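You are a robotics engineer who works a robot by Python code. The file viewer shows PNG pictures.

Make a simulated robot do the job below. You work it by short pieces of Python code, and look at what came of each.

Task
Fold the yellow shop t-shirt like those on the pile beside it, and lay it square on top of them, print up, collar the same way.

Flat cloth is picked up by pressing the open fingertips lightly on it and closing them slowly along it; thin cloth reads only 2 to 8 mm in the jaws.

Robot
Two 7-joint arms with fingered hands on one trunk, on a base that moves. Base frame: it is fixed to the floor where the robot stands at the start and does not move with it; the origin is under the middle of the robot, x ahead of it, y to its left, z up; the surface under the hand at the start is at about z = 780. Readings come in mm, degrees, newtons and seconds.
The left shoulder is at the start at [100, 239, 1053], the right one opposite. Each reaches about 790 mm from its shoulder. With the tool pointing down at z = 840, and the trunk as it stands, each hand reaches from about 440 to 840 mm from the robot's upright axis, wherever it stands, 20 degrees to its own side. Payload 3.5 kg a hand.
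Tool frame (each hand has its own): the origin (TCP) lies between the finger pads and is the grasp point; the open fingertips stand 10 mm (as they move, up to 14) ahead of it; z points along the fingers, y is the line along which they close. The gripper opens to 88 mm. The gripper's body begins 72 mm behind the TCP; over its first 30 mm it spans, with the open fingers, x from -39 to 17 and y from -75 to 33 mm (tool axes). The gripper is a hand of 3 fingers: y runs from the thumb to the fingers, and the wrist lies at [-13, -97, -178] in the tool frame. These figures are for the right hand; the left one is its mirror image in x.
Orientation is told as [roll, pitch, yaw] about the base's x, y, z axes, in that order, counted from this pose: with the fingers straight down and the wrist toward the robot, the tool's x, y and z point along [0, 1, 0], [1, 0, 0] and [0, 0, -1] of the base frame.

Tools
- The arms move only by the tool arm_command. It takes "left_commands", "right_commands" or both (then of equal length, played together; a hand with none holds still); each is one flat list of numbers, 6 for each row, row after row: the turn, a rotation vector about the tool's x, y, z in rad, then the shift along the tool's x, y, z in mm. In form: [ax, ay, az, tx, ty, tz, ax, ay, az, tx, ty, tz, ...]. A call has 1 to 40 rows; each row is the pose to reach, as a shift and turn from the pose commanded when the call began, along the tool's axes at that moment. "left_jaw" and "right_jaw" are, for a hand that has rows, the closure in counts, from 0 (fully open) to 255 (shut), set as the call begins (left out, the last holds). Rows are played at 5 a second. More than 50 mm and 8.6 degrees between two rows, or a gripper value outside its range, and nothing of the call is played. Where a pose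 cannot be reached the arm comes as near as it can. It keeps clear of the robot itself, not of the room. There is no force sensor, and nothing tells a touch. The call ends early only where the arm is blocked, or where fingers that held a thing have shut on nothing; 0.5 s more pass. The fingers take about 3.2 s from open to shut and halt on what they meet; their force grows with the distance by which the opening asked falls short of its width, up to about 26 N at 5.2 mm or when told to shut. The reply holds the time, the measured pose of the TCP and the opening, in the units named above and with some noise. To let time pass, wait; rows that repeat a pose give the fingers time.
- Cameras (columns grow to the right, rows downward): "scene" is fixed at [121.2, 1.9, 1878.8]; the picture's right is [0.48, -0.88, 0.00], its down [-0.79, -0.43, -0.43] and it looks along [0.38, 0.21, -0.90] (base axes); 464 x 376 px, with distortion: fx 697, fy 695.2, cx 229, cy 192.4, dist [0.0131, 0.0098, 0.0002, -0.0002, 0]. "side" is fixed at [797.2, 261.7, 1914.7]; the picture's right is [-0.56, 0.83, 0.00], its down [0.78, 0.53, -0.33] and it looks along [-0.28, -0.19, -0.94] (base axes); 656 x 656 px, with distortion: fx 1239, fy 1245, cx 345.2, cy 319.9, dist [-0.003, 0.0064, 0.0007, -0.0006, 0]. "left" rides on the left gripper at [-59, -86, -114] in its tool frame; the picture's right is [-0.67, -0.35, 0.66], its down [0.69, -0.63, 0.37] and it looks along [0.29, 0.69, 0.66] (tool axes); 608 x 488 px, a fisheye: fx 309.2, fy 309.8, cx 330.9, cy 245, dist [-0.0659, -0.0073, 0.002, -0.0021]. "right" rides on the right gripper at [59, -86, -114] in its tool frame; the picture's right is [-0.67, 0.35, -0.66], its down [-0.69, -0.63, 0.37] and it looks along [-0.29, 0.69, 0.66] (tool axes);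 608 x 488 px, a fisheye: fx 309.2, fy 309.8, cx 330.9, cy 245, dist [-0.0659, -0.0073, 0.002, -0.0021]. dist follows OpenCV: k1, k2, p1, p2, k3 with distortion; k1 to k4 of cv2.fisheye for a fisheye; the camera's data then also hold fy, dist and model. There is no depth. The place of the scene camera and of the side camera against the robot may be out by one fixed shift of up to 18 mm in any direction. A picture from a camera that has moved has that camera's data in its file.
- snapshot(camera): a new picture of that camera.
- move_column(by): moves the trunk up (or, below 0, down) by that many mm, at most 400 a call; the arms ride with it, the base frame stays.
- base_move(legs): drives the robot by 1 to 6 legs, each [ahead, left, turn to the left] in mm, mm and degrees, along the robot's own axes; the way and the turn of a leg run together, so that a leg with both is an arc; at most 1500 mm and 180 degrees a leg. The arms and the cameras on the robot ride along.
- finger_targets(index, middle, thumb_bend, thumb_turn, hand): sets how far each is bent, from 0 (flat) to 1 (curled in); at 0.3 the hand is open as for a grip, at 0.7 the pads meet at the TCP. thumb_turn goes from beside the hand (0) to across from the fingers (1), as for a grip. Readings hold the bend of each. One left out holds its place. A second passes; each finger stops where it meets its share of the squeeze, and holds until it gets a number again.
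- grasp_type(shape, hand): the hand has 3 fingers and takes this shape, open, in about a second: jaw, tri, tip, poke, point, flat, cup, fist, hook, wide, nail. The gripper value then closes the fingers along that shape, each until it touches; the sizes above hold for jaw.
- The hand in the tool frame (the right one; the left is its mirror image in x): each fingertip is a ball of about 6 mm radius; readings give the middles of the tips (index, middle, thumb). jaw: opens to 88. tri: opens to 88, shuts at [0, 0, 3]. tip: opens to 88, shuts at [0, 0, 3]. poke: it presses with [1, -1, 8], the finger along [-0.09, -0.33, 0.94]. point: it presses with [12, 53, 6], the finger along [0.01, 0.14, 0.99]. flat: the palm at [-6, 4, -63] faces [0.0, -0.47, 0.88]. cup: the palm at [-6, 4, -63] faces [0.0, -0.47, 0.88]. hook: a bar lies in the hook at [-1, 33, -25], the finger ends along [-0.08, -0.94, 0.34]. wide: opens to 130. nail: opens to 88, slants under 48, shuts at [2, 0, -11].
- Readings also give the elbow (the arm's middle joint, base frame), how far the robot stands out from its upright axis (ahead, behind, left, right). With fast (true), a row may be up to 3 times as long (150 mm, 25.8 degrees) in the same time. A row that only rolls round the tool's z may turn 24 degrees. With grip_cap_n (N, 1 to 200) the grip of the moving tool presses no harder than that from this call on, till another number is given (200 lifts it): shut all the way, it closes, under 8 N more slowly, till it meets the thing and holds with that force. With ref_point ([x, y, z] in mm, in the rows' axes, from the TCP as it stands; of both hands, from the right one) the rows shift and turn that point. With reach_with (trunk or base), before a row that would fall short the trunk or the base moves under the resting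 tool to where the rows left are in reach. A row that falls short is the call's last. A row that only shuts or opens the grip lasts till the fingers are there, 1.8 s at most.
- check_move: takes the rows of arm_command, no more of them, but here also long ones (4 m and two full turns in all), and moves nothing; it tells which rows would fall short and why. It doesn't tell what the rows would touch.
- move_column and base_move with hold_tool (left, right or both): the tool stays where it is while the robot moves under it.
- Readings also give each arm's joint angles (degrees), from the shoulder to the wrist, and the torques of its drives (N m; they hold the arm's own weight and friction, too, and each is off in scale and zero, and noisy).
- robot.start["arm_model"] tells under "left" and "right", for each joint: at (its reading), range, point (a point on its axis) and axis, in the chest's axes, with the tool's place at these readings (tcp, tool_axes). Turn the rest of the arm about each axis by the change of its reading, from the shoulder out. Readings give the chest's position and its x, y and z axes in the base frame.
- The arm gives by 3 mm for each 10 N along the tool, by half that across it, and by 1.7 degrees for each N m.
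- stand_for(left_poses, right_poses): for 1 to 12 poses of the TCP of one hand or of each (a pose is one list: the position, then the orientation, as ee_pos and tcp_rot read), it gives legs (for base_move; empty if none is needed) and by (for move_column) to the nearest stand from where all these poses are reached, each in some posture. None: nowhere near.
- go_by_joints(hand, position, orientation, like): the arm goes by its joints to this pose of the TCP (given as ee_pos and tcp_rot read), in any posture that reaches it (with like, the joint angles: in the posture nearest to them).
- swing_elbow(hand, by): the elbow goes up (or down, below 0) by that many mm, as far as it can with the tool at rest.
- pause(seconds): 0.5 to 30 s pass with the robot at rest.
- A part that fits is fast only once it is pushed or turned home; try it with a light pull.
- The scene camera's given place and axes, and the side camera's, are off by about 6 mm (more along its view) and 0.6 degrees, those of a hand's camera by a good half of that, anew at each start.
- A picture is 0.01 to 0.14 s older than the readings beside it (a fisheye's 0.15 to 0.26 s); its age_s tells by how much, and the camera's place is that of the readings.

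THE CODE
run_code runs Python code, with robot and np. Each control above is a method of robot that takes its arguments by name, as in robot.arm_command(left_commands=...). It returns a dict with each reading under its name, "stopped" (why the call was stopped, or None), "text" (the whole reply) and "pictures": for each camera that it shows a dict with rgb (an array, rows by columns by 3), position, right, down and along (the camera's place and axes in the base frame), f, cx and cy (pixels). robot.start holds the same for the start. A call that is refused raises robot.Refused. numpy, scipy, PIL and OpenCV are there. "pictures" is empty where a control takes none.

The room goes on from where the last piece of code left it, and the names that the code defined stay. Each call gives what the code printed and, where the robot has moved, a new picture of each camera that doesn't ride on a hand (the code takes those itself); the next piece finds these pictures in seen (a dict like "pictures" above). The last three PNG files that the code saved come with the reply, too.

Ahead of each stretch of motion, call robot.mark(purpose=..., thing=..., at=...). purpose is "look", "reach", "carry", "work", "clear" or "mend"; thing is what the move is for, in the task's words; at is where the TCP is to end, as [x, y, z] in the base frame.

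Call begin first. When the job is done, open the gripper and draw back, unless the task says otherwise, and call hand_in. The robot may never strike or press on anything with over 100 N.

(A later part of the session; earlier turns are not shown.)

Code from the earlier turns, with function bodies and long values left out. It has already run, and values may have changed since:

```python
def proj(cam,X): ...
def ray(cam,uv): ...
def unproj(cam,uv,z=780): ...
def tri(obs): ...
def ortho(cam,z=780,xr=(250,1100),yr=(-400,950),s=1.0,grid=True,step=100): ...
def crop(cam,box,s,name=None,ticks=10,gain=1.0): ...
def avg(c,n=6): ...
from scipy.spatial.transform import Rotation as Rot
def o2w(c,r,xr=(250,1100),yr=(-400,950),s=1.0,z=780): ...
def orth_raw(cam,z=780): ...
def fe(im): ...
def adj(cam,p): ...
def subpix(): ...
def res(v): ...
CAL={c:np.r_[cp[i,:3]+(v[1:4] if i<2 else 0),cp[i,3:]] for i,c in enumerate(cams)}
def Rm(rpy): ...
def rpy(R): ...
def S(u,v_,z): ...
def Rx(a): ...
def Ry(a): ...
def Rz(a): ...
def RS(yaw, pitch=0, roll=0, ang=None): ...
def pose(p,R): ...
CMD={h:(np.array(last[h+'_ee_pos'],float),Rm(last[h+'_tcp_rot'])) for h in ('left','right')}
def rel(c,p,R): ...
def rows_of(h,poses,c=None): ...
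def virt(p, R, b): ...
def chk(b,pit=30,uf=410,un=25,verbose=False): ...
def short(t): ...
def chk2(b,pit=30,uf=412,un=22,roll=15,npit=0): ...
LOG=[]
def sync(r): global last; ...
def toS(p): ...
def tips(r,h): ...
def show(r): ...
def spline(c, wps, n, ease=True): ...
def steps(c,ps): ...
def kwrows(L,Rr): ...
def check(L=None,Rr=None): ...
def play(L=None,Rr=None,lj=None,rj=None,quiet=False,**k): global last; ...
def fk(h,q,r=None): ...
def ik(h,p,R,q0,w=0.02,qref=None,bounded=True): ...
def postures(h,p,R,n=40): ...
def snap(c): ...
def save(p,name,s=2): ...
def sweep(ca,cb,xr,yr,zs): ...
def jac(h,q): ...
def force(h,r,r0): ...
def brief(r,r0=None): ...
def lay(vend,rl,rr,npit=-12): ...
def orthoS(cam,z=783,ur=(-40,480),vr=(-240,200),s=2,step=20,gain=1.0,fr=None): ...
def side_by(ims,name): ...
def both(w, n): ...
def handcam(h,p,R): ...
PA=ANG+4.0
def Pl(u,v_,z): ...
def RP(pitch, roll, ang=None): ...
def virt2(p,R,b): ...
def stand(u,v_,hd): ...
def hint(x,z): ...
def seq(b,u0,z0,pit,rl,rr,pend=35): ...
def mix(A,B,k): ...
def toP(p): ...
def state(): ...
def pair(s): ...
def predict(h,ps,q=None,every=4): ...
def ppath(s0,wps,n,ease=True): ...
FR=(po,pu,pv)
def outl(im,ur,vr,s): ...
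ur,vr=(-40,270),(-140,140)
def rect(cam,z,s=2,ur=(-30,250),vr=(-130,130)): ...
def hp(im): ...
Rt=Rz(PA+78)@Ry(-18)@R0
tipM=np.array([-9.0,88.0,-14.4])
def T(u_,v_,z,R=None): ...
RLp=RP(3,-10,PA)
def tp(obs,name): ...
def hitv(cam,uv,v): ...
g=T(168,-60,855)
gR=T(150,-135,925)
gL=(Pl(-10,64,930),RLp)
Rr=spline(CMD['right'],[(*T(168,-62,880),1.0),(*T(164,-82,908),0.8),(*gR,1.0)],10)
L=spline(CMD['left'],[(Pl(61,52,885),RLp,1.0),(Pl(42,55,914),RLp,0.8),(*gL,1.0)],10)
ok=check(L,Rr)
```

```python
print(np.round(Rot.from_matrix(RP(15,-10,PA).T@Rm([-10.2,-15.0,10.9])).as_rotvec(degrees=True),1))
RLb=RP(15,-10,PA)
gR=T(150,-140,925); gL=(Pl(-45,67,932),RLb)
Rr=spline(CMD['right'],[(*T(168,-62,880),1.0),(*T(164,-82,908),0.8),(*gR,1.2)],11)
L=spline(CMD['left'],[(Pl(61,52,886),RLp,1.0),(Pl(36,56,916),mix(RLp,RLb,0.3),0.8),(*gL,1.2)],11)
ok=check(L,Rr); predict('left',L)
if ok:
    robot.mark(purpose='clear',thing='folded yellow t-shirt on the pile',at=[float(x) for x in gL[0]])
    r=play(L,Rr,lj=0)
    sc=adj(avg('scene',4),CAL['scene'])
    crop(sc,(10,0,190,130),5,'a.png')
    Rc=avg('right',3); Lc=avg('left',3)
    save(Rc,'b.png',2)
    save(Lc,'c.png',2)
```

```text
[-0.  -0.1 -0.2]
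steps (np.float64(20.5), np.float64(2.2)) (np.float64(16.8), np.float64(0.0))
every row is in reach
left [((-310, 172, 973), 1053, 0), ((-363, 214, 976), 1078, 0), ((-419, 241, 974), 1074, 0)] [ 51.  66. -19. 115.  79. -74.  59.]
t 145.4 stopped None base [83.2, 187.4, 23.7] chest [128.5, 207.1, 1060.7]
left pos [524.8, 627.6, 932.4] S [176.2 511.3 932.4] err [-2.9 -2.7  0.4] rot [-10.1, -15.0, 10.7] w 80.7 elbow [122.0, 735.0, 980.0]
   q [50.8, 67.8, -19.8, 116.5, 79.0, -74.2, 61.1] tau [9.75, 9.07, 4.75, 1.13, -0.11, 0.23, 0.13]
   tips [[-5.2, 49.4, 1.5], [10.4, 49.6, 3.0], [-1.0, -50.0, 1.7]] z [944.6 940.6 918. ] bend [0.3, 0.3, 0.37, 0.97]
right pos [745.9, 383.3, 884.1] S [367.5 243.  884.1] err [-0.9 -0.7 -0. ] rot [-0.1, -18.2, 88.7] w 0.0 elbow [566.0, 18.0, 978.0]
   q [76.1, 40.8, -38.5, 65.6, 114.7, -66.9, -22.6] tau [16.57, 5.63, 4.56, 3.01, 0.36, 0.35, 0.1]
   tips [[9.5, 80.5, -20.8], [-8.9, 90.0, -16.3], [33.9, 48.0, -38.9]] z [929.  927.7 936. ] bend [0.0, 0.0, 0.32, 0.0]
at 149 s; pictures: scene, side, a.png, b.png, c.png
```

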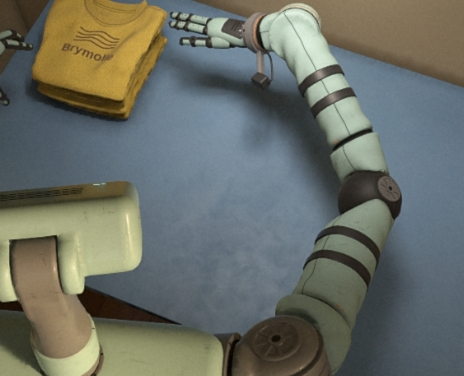

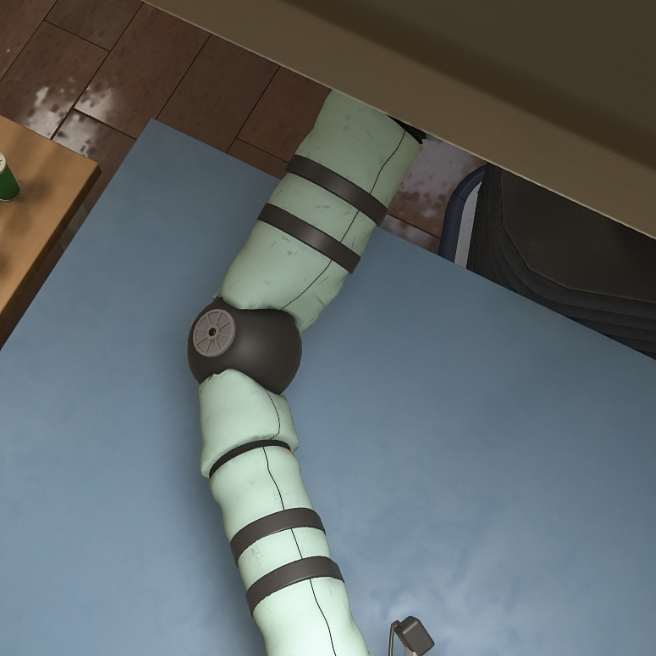

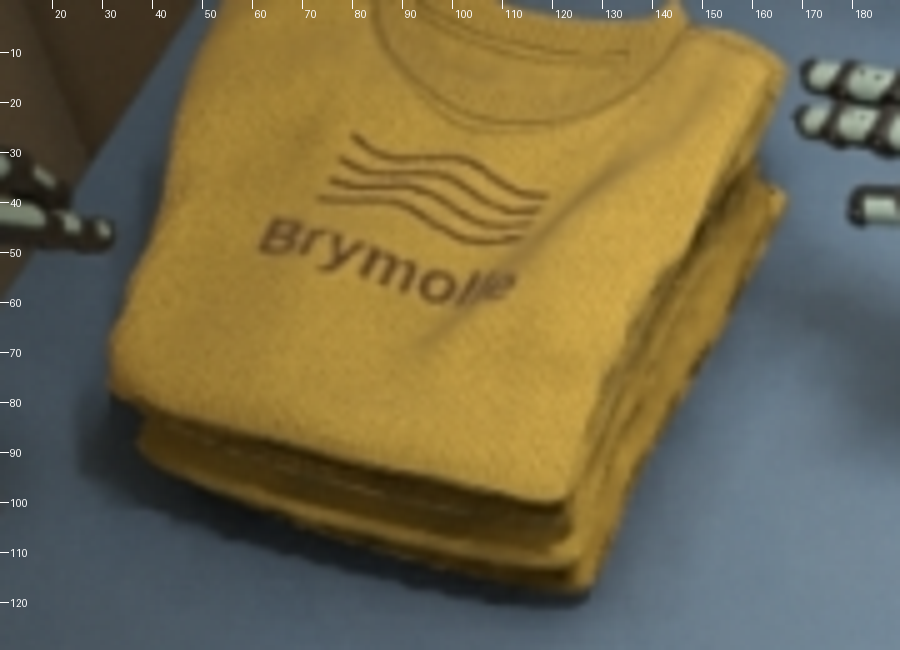

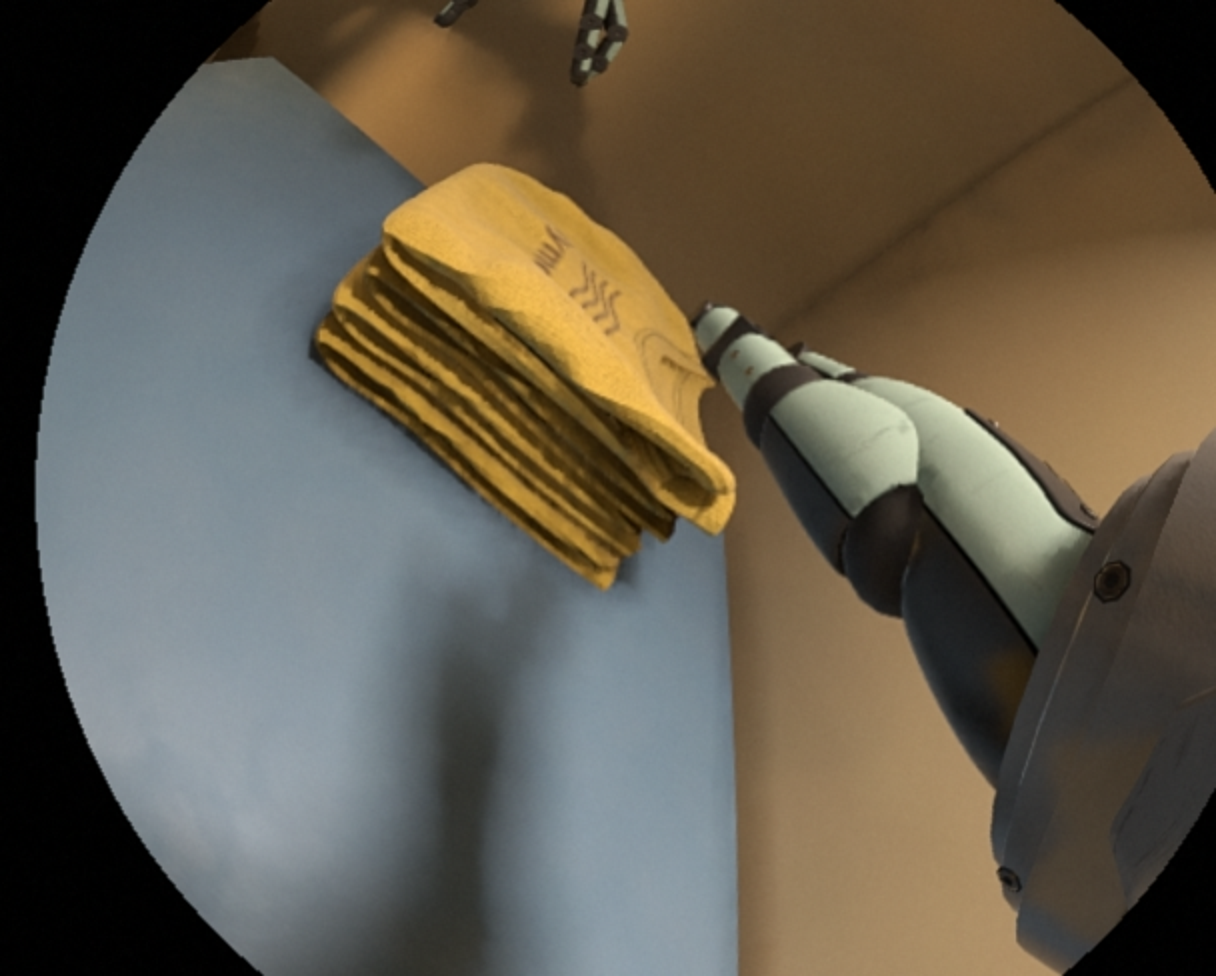

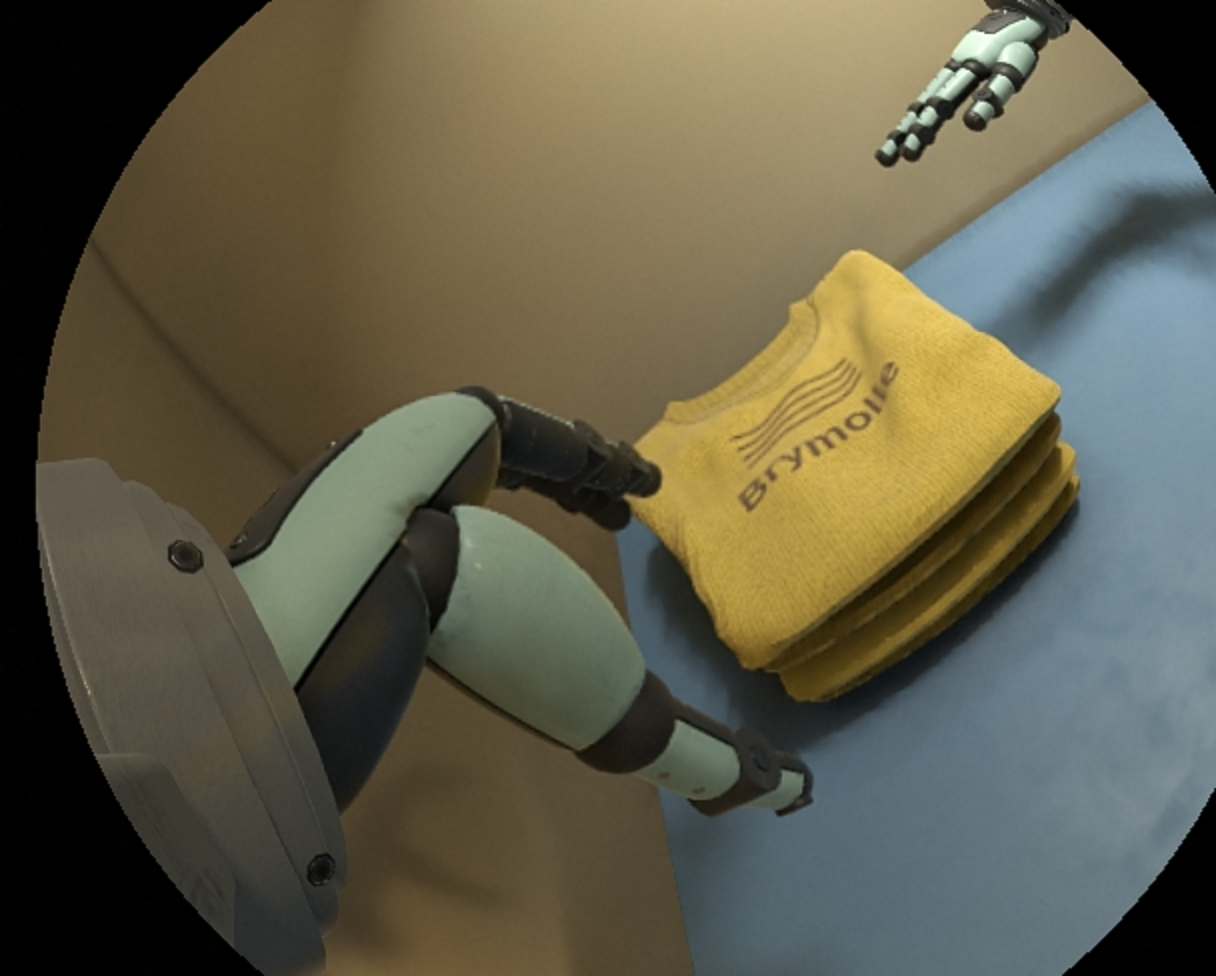

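```python
crop(Lc,(300,110,560,370),4,'b.png',gain=1.1)
crop(Rc,(150,70,390,310),4,'c.png',gain=1.15)
im=orthoS(sc,z=862,ur=ur,vr=vr,s=3,fr=FR); outl(im,ur,vr,3)
im2=orthoS(Lc,z=862,ur=ur,vr=vr,s=3,fr=FR); outl(im2,ur,vr,3)
side_by([im,im2],'a.png')
```

```text
at 149 s; pictures: b.png, c.png, a.png
```

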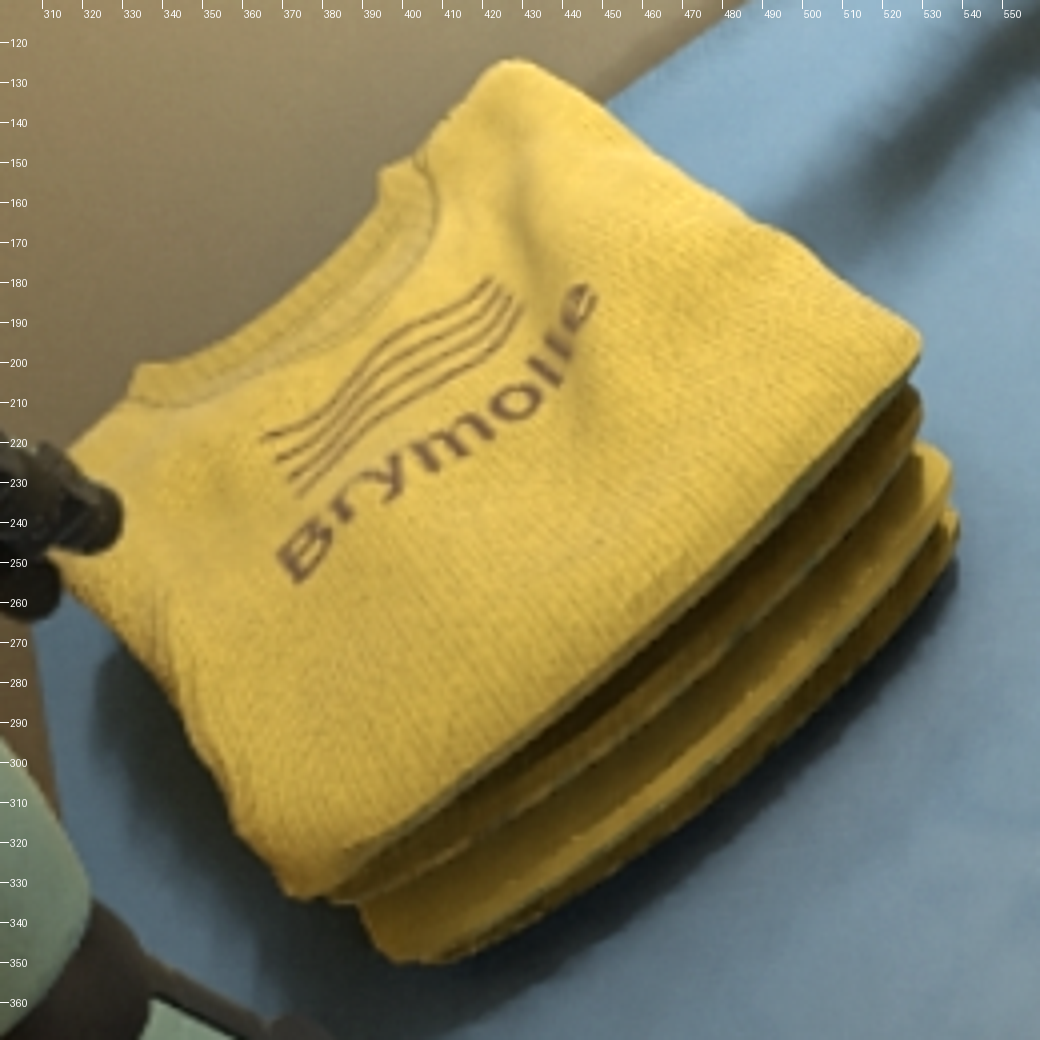

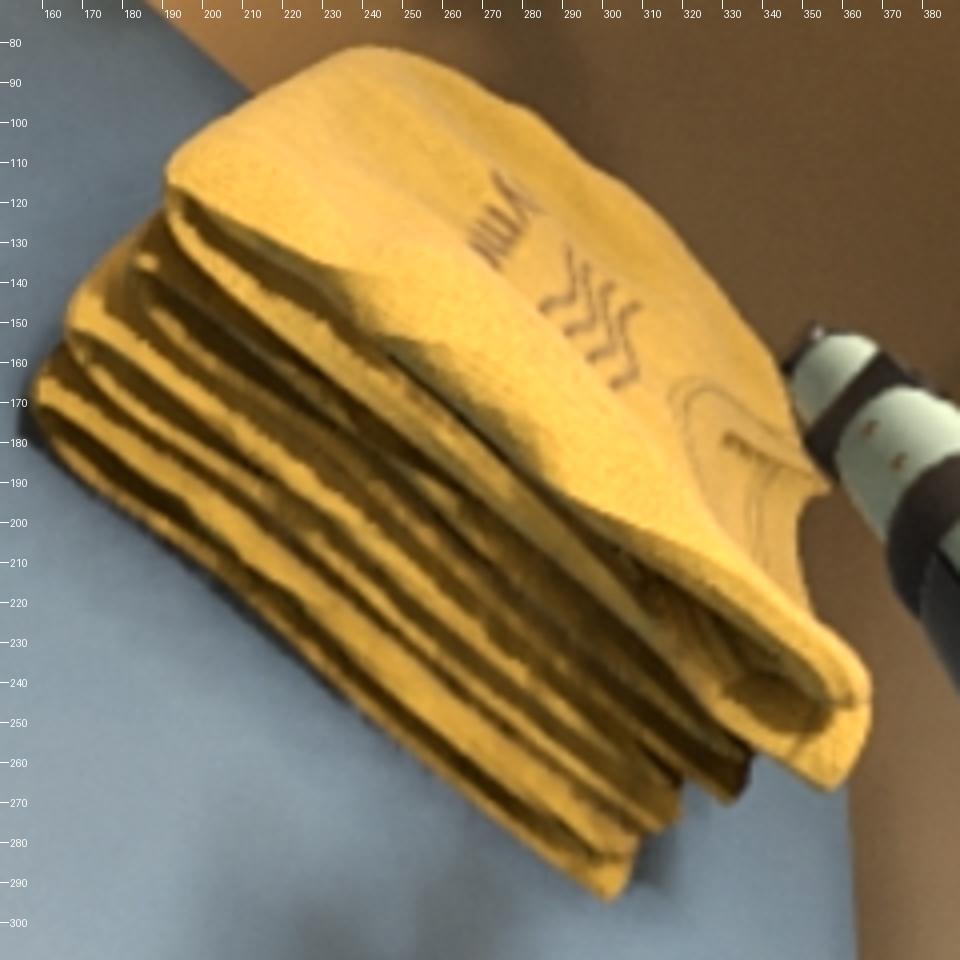

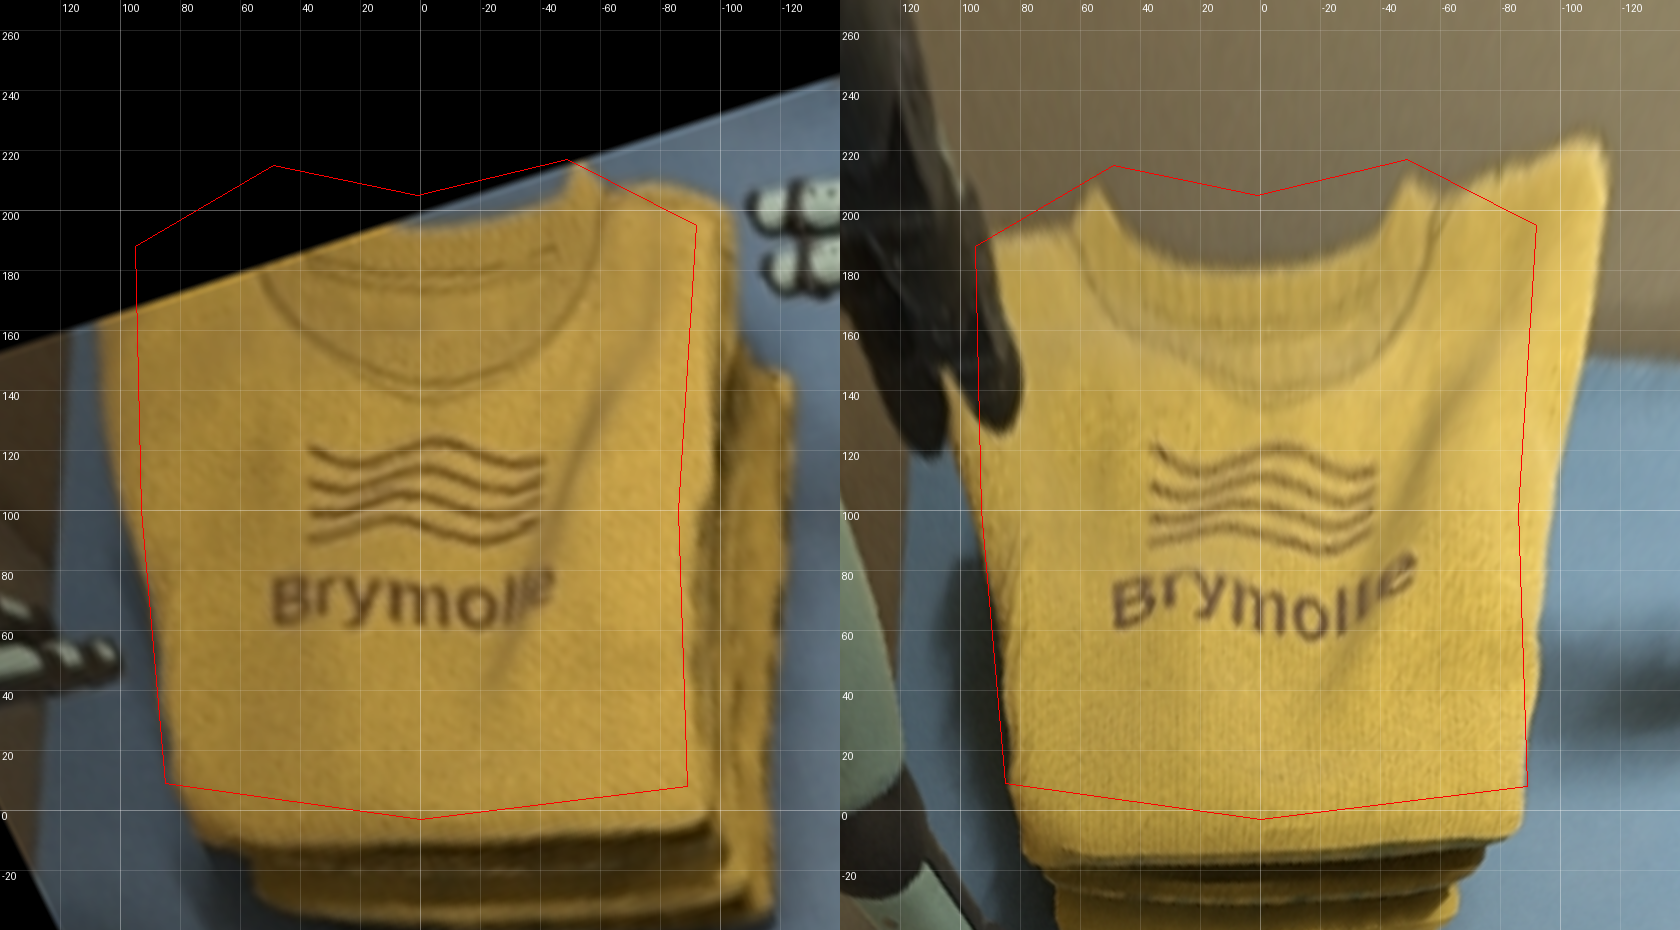

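```python
tp([(Rc,(365,243)),(Lc,(426,125))],'right shoulder')
tp([(Rc,(357,192)),(Lc,(334.5,200.5))],'left collar tip')
tp([(sc,(144,0.5)),(Lc,(395,152))],'right collar tip')
tp([(Rc,(192,115)),(Lc,(529,196)),(sc,(122,98.5))],'near right')
tp([(sc,(31.5,76)),(Lc,(372,333))],'near left')
tp([(Rc,(357,267)),(sc,(166,14))],'hem corner')
tp([(sc,(118.5,38.5)),(Lc,(422,179.5))],'wave1 end')
tp([(sc,(80,26.5)),(Lc,(365,219.5))],'wave1 start')
tp([(sc,(61.5,49.5)),(Lc,(373.5,254.5))],'B')
# ridge bound: silhouettes in left cam, intersected with v=-85
for uv in [(432,124.5),(450,136),(470,153),(497,168),(515,182)]:
    print(uv,hitv(Lc,uv,-85),hitv(Lc,uv,-95))
```

```text
right shoulder [ 187.  -100.7  875.5] [0.8 0.8]
left collar tip [215.2  55.  858.6] [0.1 0.1]
right collar tip [216.4 -51.  859. ] [0.3 0.3]
near right [  2.  -90.6 854. ] [1.  1.4 1.6]
near left [  4.   85.2 842. ] [0.3 0.3]
hem corner [205.9 -98.2 849.9] [0.1 0.1]
wave1 end [119.2 -39.1 858.5] [0.4 0.4]
wave1 start [119.9  36.4 862.6] [0.2 0.2]
B [ 62.5  48.1 861.9] [0.1 0.1]
(432, 124.5) [126.6 -85.  899.1] [152.5 -95.  887.5]
(450, 136) [ 97.4 -85.  890.6] [120.7 -95.  878.2]
(470, 153) [ 71.7 -85.  876.9] [ 92.6 -95.  863.3]
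(497, 168) [ 31.7 -85.  873.9] [ 49. -95. 860.]
(515, 182) [  9.8 -85.  868. ] [ 25.2 -95.  853.6]
at 149 s; pictures: none, as the robot has not moved
```

```python
print(np.round(toP(CMD['right'][0])))
gR=(Pl(70,-290,965),Rt); gL=(Pl(-62,28,990),RP(22,-10,PA))
Rr=spline(CMD['right'],[(*gR,1)],8)
L=spline(CMD['left'],[(*gL,1)],8)
ok=check(L,Rr); predict('left',L,every=2); predict('right',Rr,every=2)
```

```text
[ 125. -216.  884.]
steps (np.float64(11.3), np.float64(1.1)) (np.float64(19.3), np.float64(0.0))
every row is in reach
left [((-419, 243, 981), 1082, 0), ((-417, 244, 985), 1094, 0), ((-415, 244, 990), 1106, 0), ((-412, 244, 994), 1114, 0)] [ 55.  68. -18. 125.  76. -78.  71.]
right [((-121, -557, 983), 1039, 0), ((-127, -587, 992), 1063, 0), ((-134, -613, 1004), 1088, 0), ((-140, -629, 1012), 1104, 0)] [ 73.  59. -35.  88. 122. -71.  -9.]
at 151 s; pictures: scene, side
```

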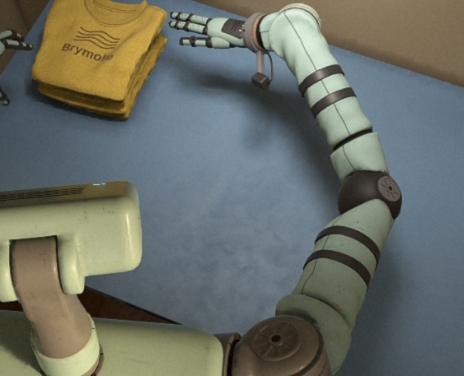

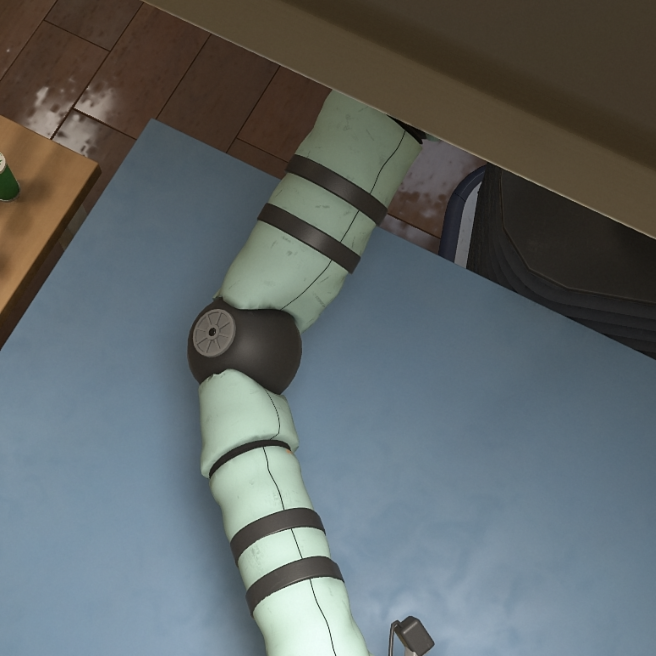

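```python
robot.mark(purpose='clear',thing='folded yellow t-shirt on the pile',at=[float(x) for x in gR[0]])
r=play(L,Rr,lj=0,quiet=True)
if not r['stopped']:
    r=robot.grasp_type(shape='jaw',hand='right'); last=r
show(r)
sc=adj(avg('scene',4),CAL['scene'])
crop(sc,(10,0,190,130),5,'a.png')
Rc=avg('right',2); Lc=avg('left',2)
save(Rc,'b.png',2); save(Lc,'c.png',2)
```

```text
t 155.0 stopped None base [83.2, 187.4, 23.7] chest [128.2, 206.5, 1060.7]
left pos [515.6, 585.7, 990.8] S [162.2 470.8 990.8] err [-2.6 -3.1  0.8] rot [-10.2, -21.8, 10.9] w 80.7 elbow [131.0, 738.0, 999.0]
   q [55.6, 69.3, -18.6, 126.1, 76.7, -79.1, 73.1] tau [9.03, 7.64, 4.63, 0.57, -0.34, 0.21, 0.13]
   tips [[-5.2, 49.4, 1.5], [10.4, 49.6, 3.0], [-1.0, -50.0, 1.7]] z [1008.6 1004.8  970.8] bend [0.3, 0.3, 0.37, 0.97]
right pos [706.3, 300.0, 966.1] S [318.5 164.9 966.1] err [-0.5 -0.8  1.1] rot [-0.1, -18.2, 88.7] w 83.0 elbow [560.0, -75.0, 1013.0]
   q [72.4, 59.4, -33.8, 88.8, 122.2, -71.5, -8.9] tau [13.77, 6.49, 5.15, 0.98, 0.26, 0.37, 0.05]
   tips [[5.2, 48.2, 2.8], [-9.0, 52.8, 2.4], [10.3, -41.2, 4.7]] z [978.5 980.3 948.7] bend [0.31, 0.28, 0.33, 0.84]
at 158 s; pictures: scene, side, a.png, b.png, c.png
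```

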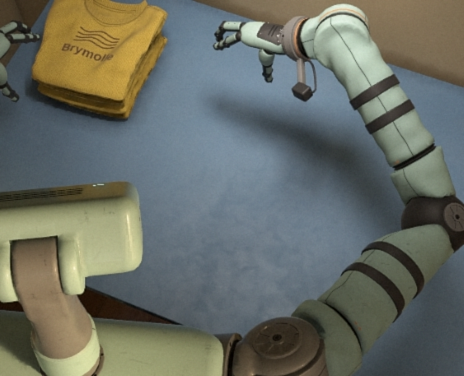

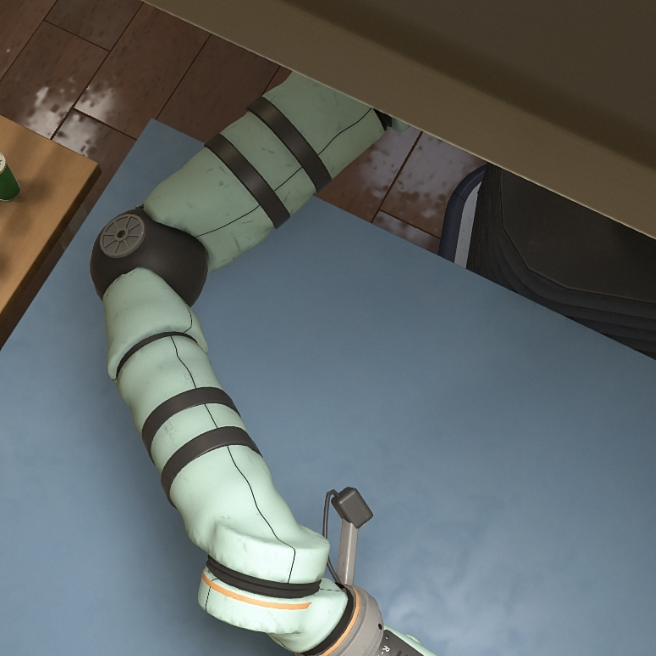

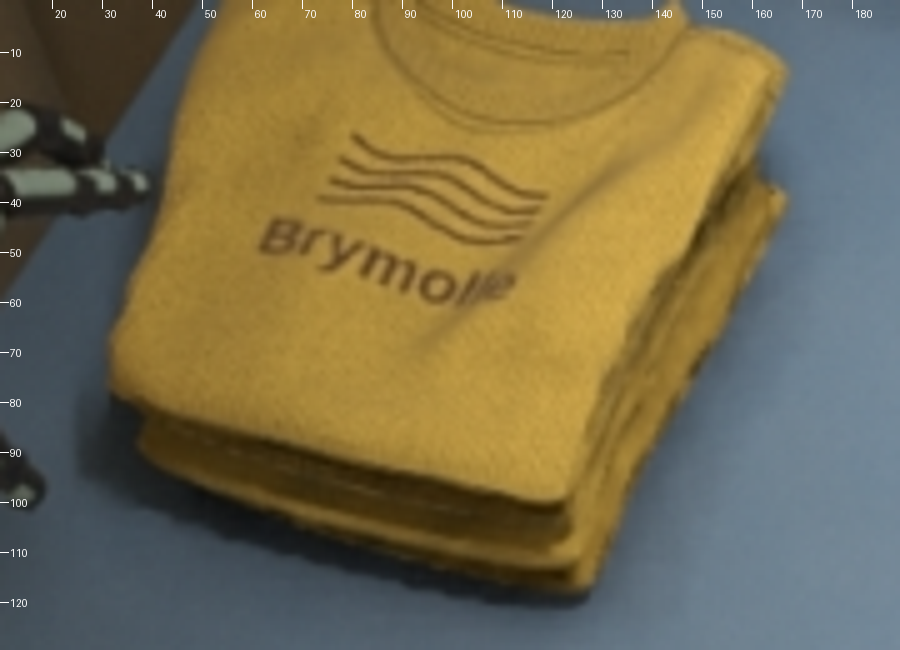

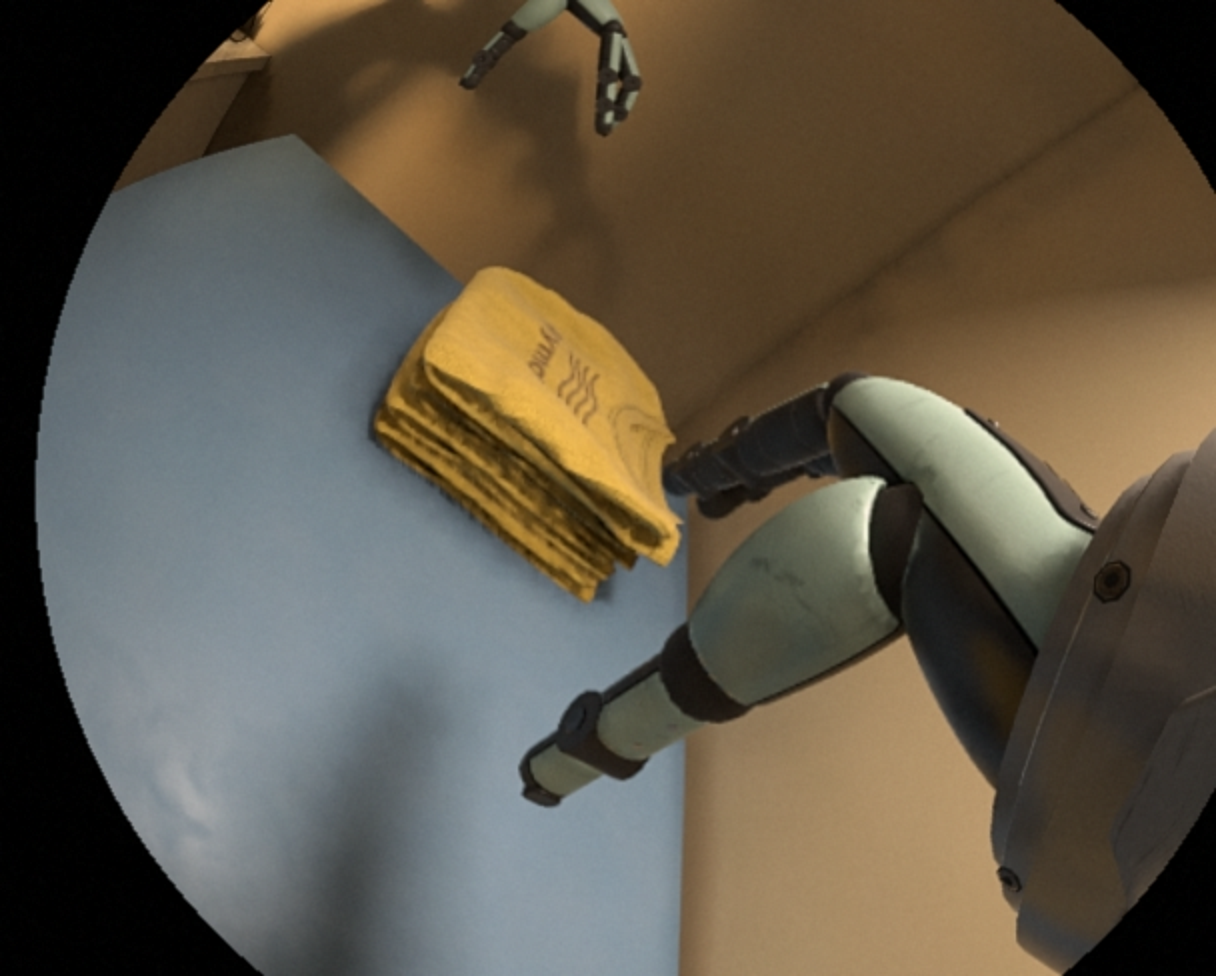

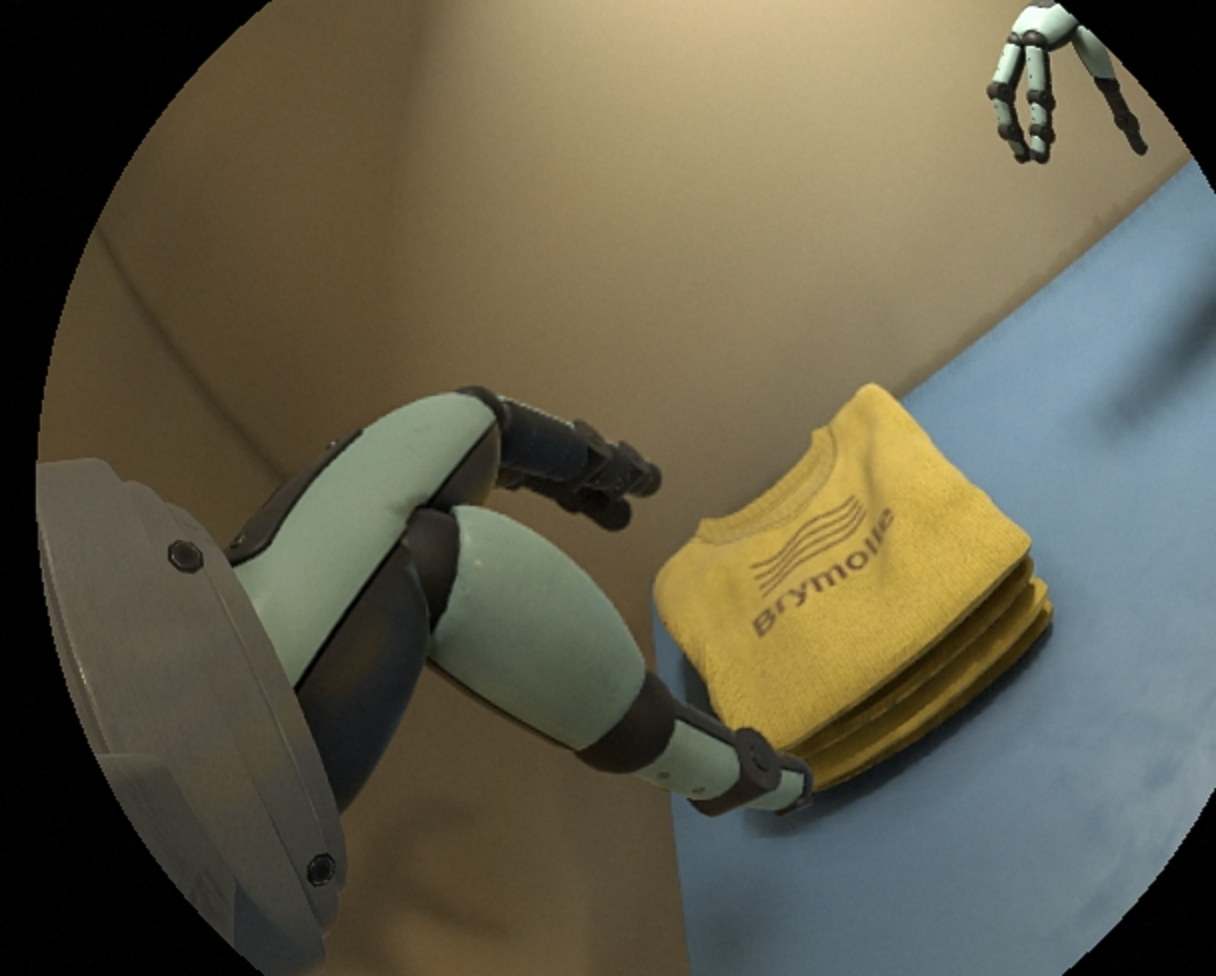

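Request:
hand_in()

```text
Handed in.
```

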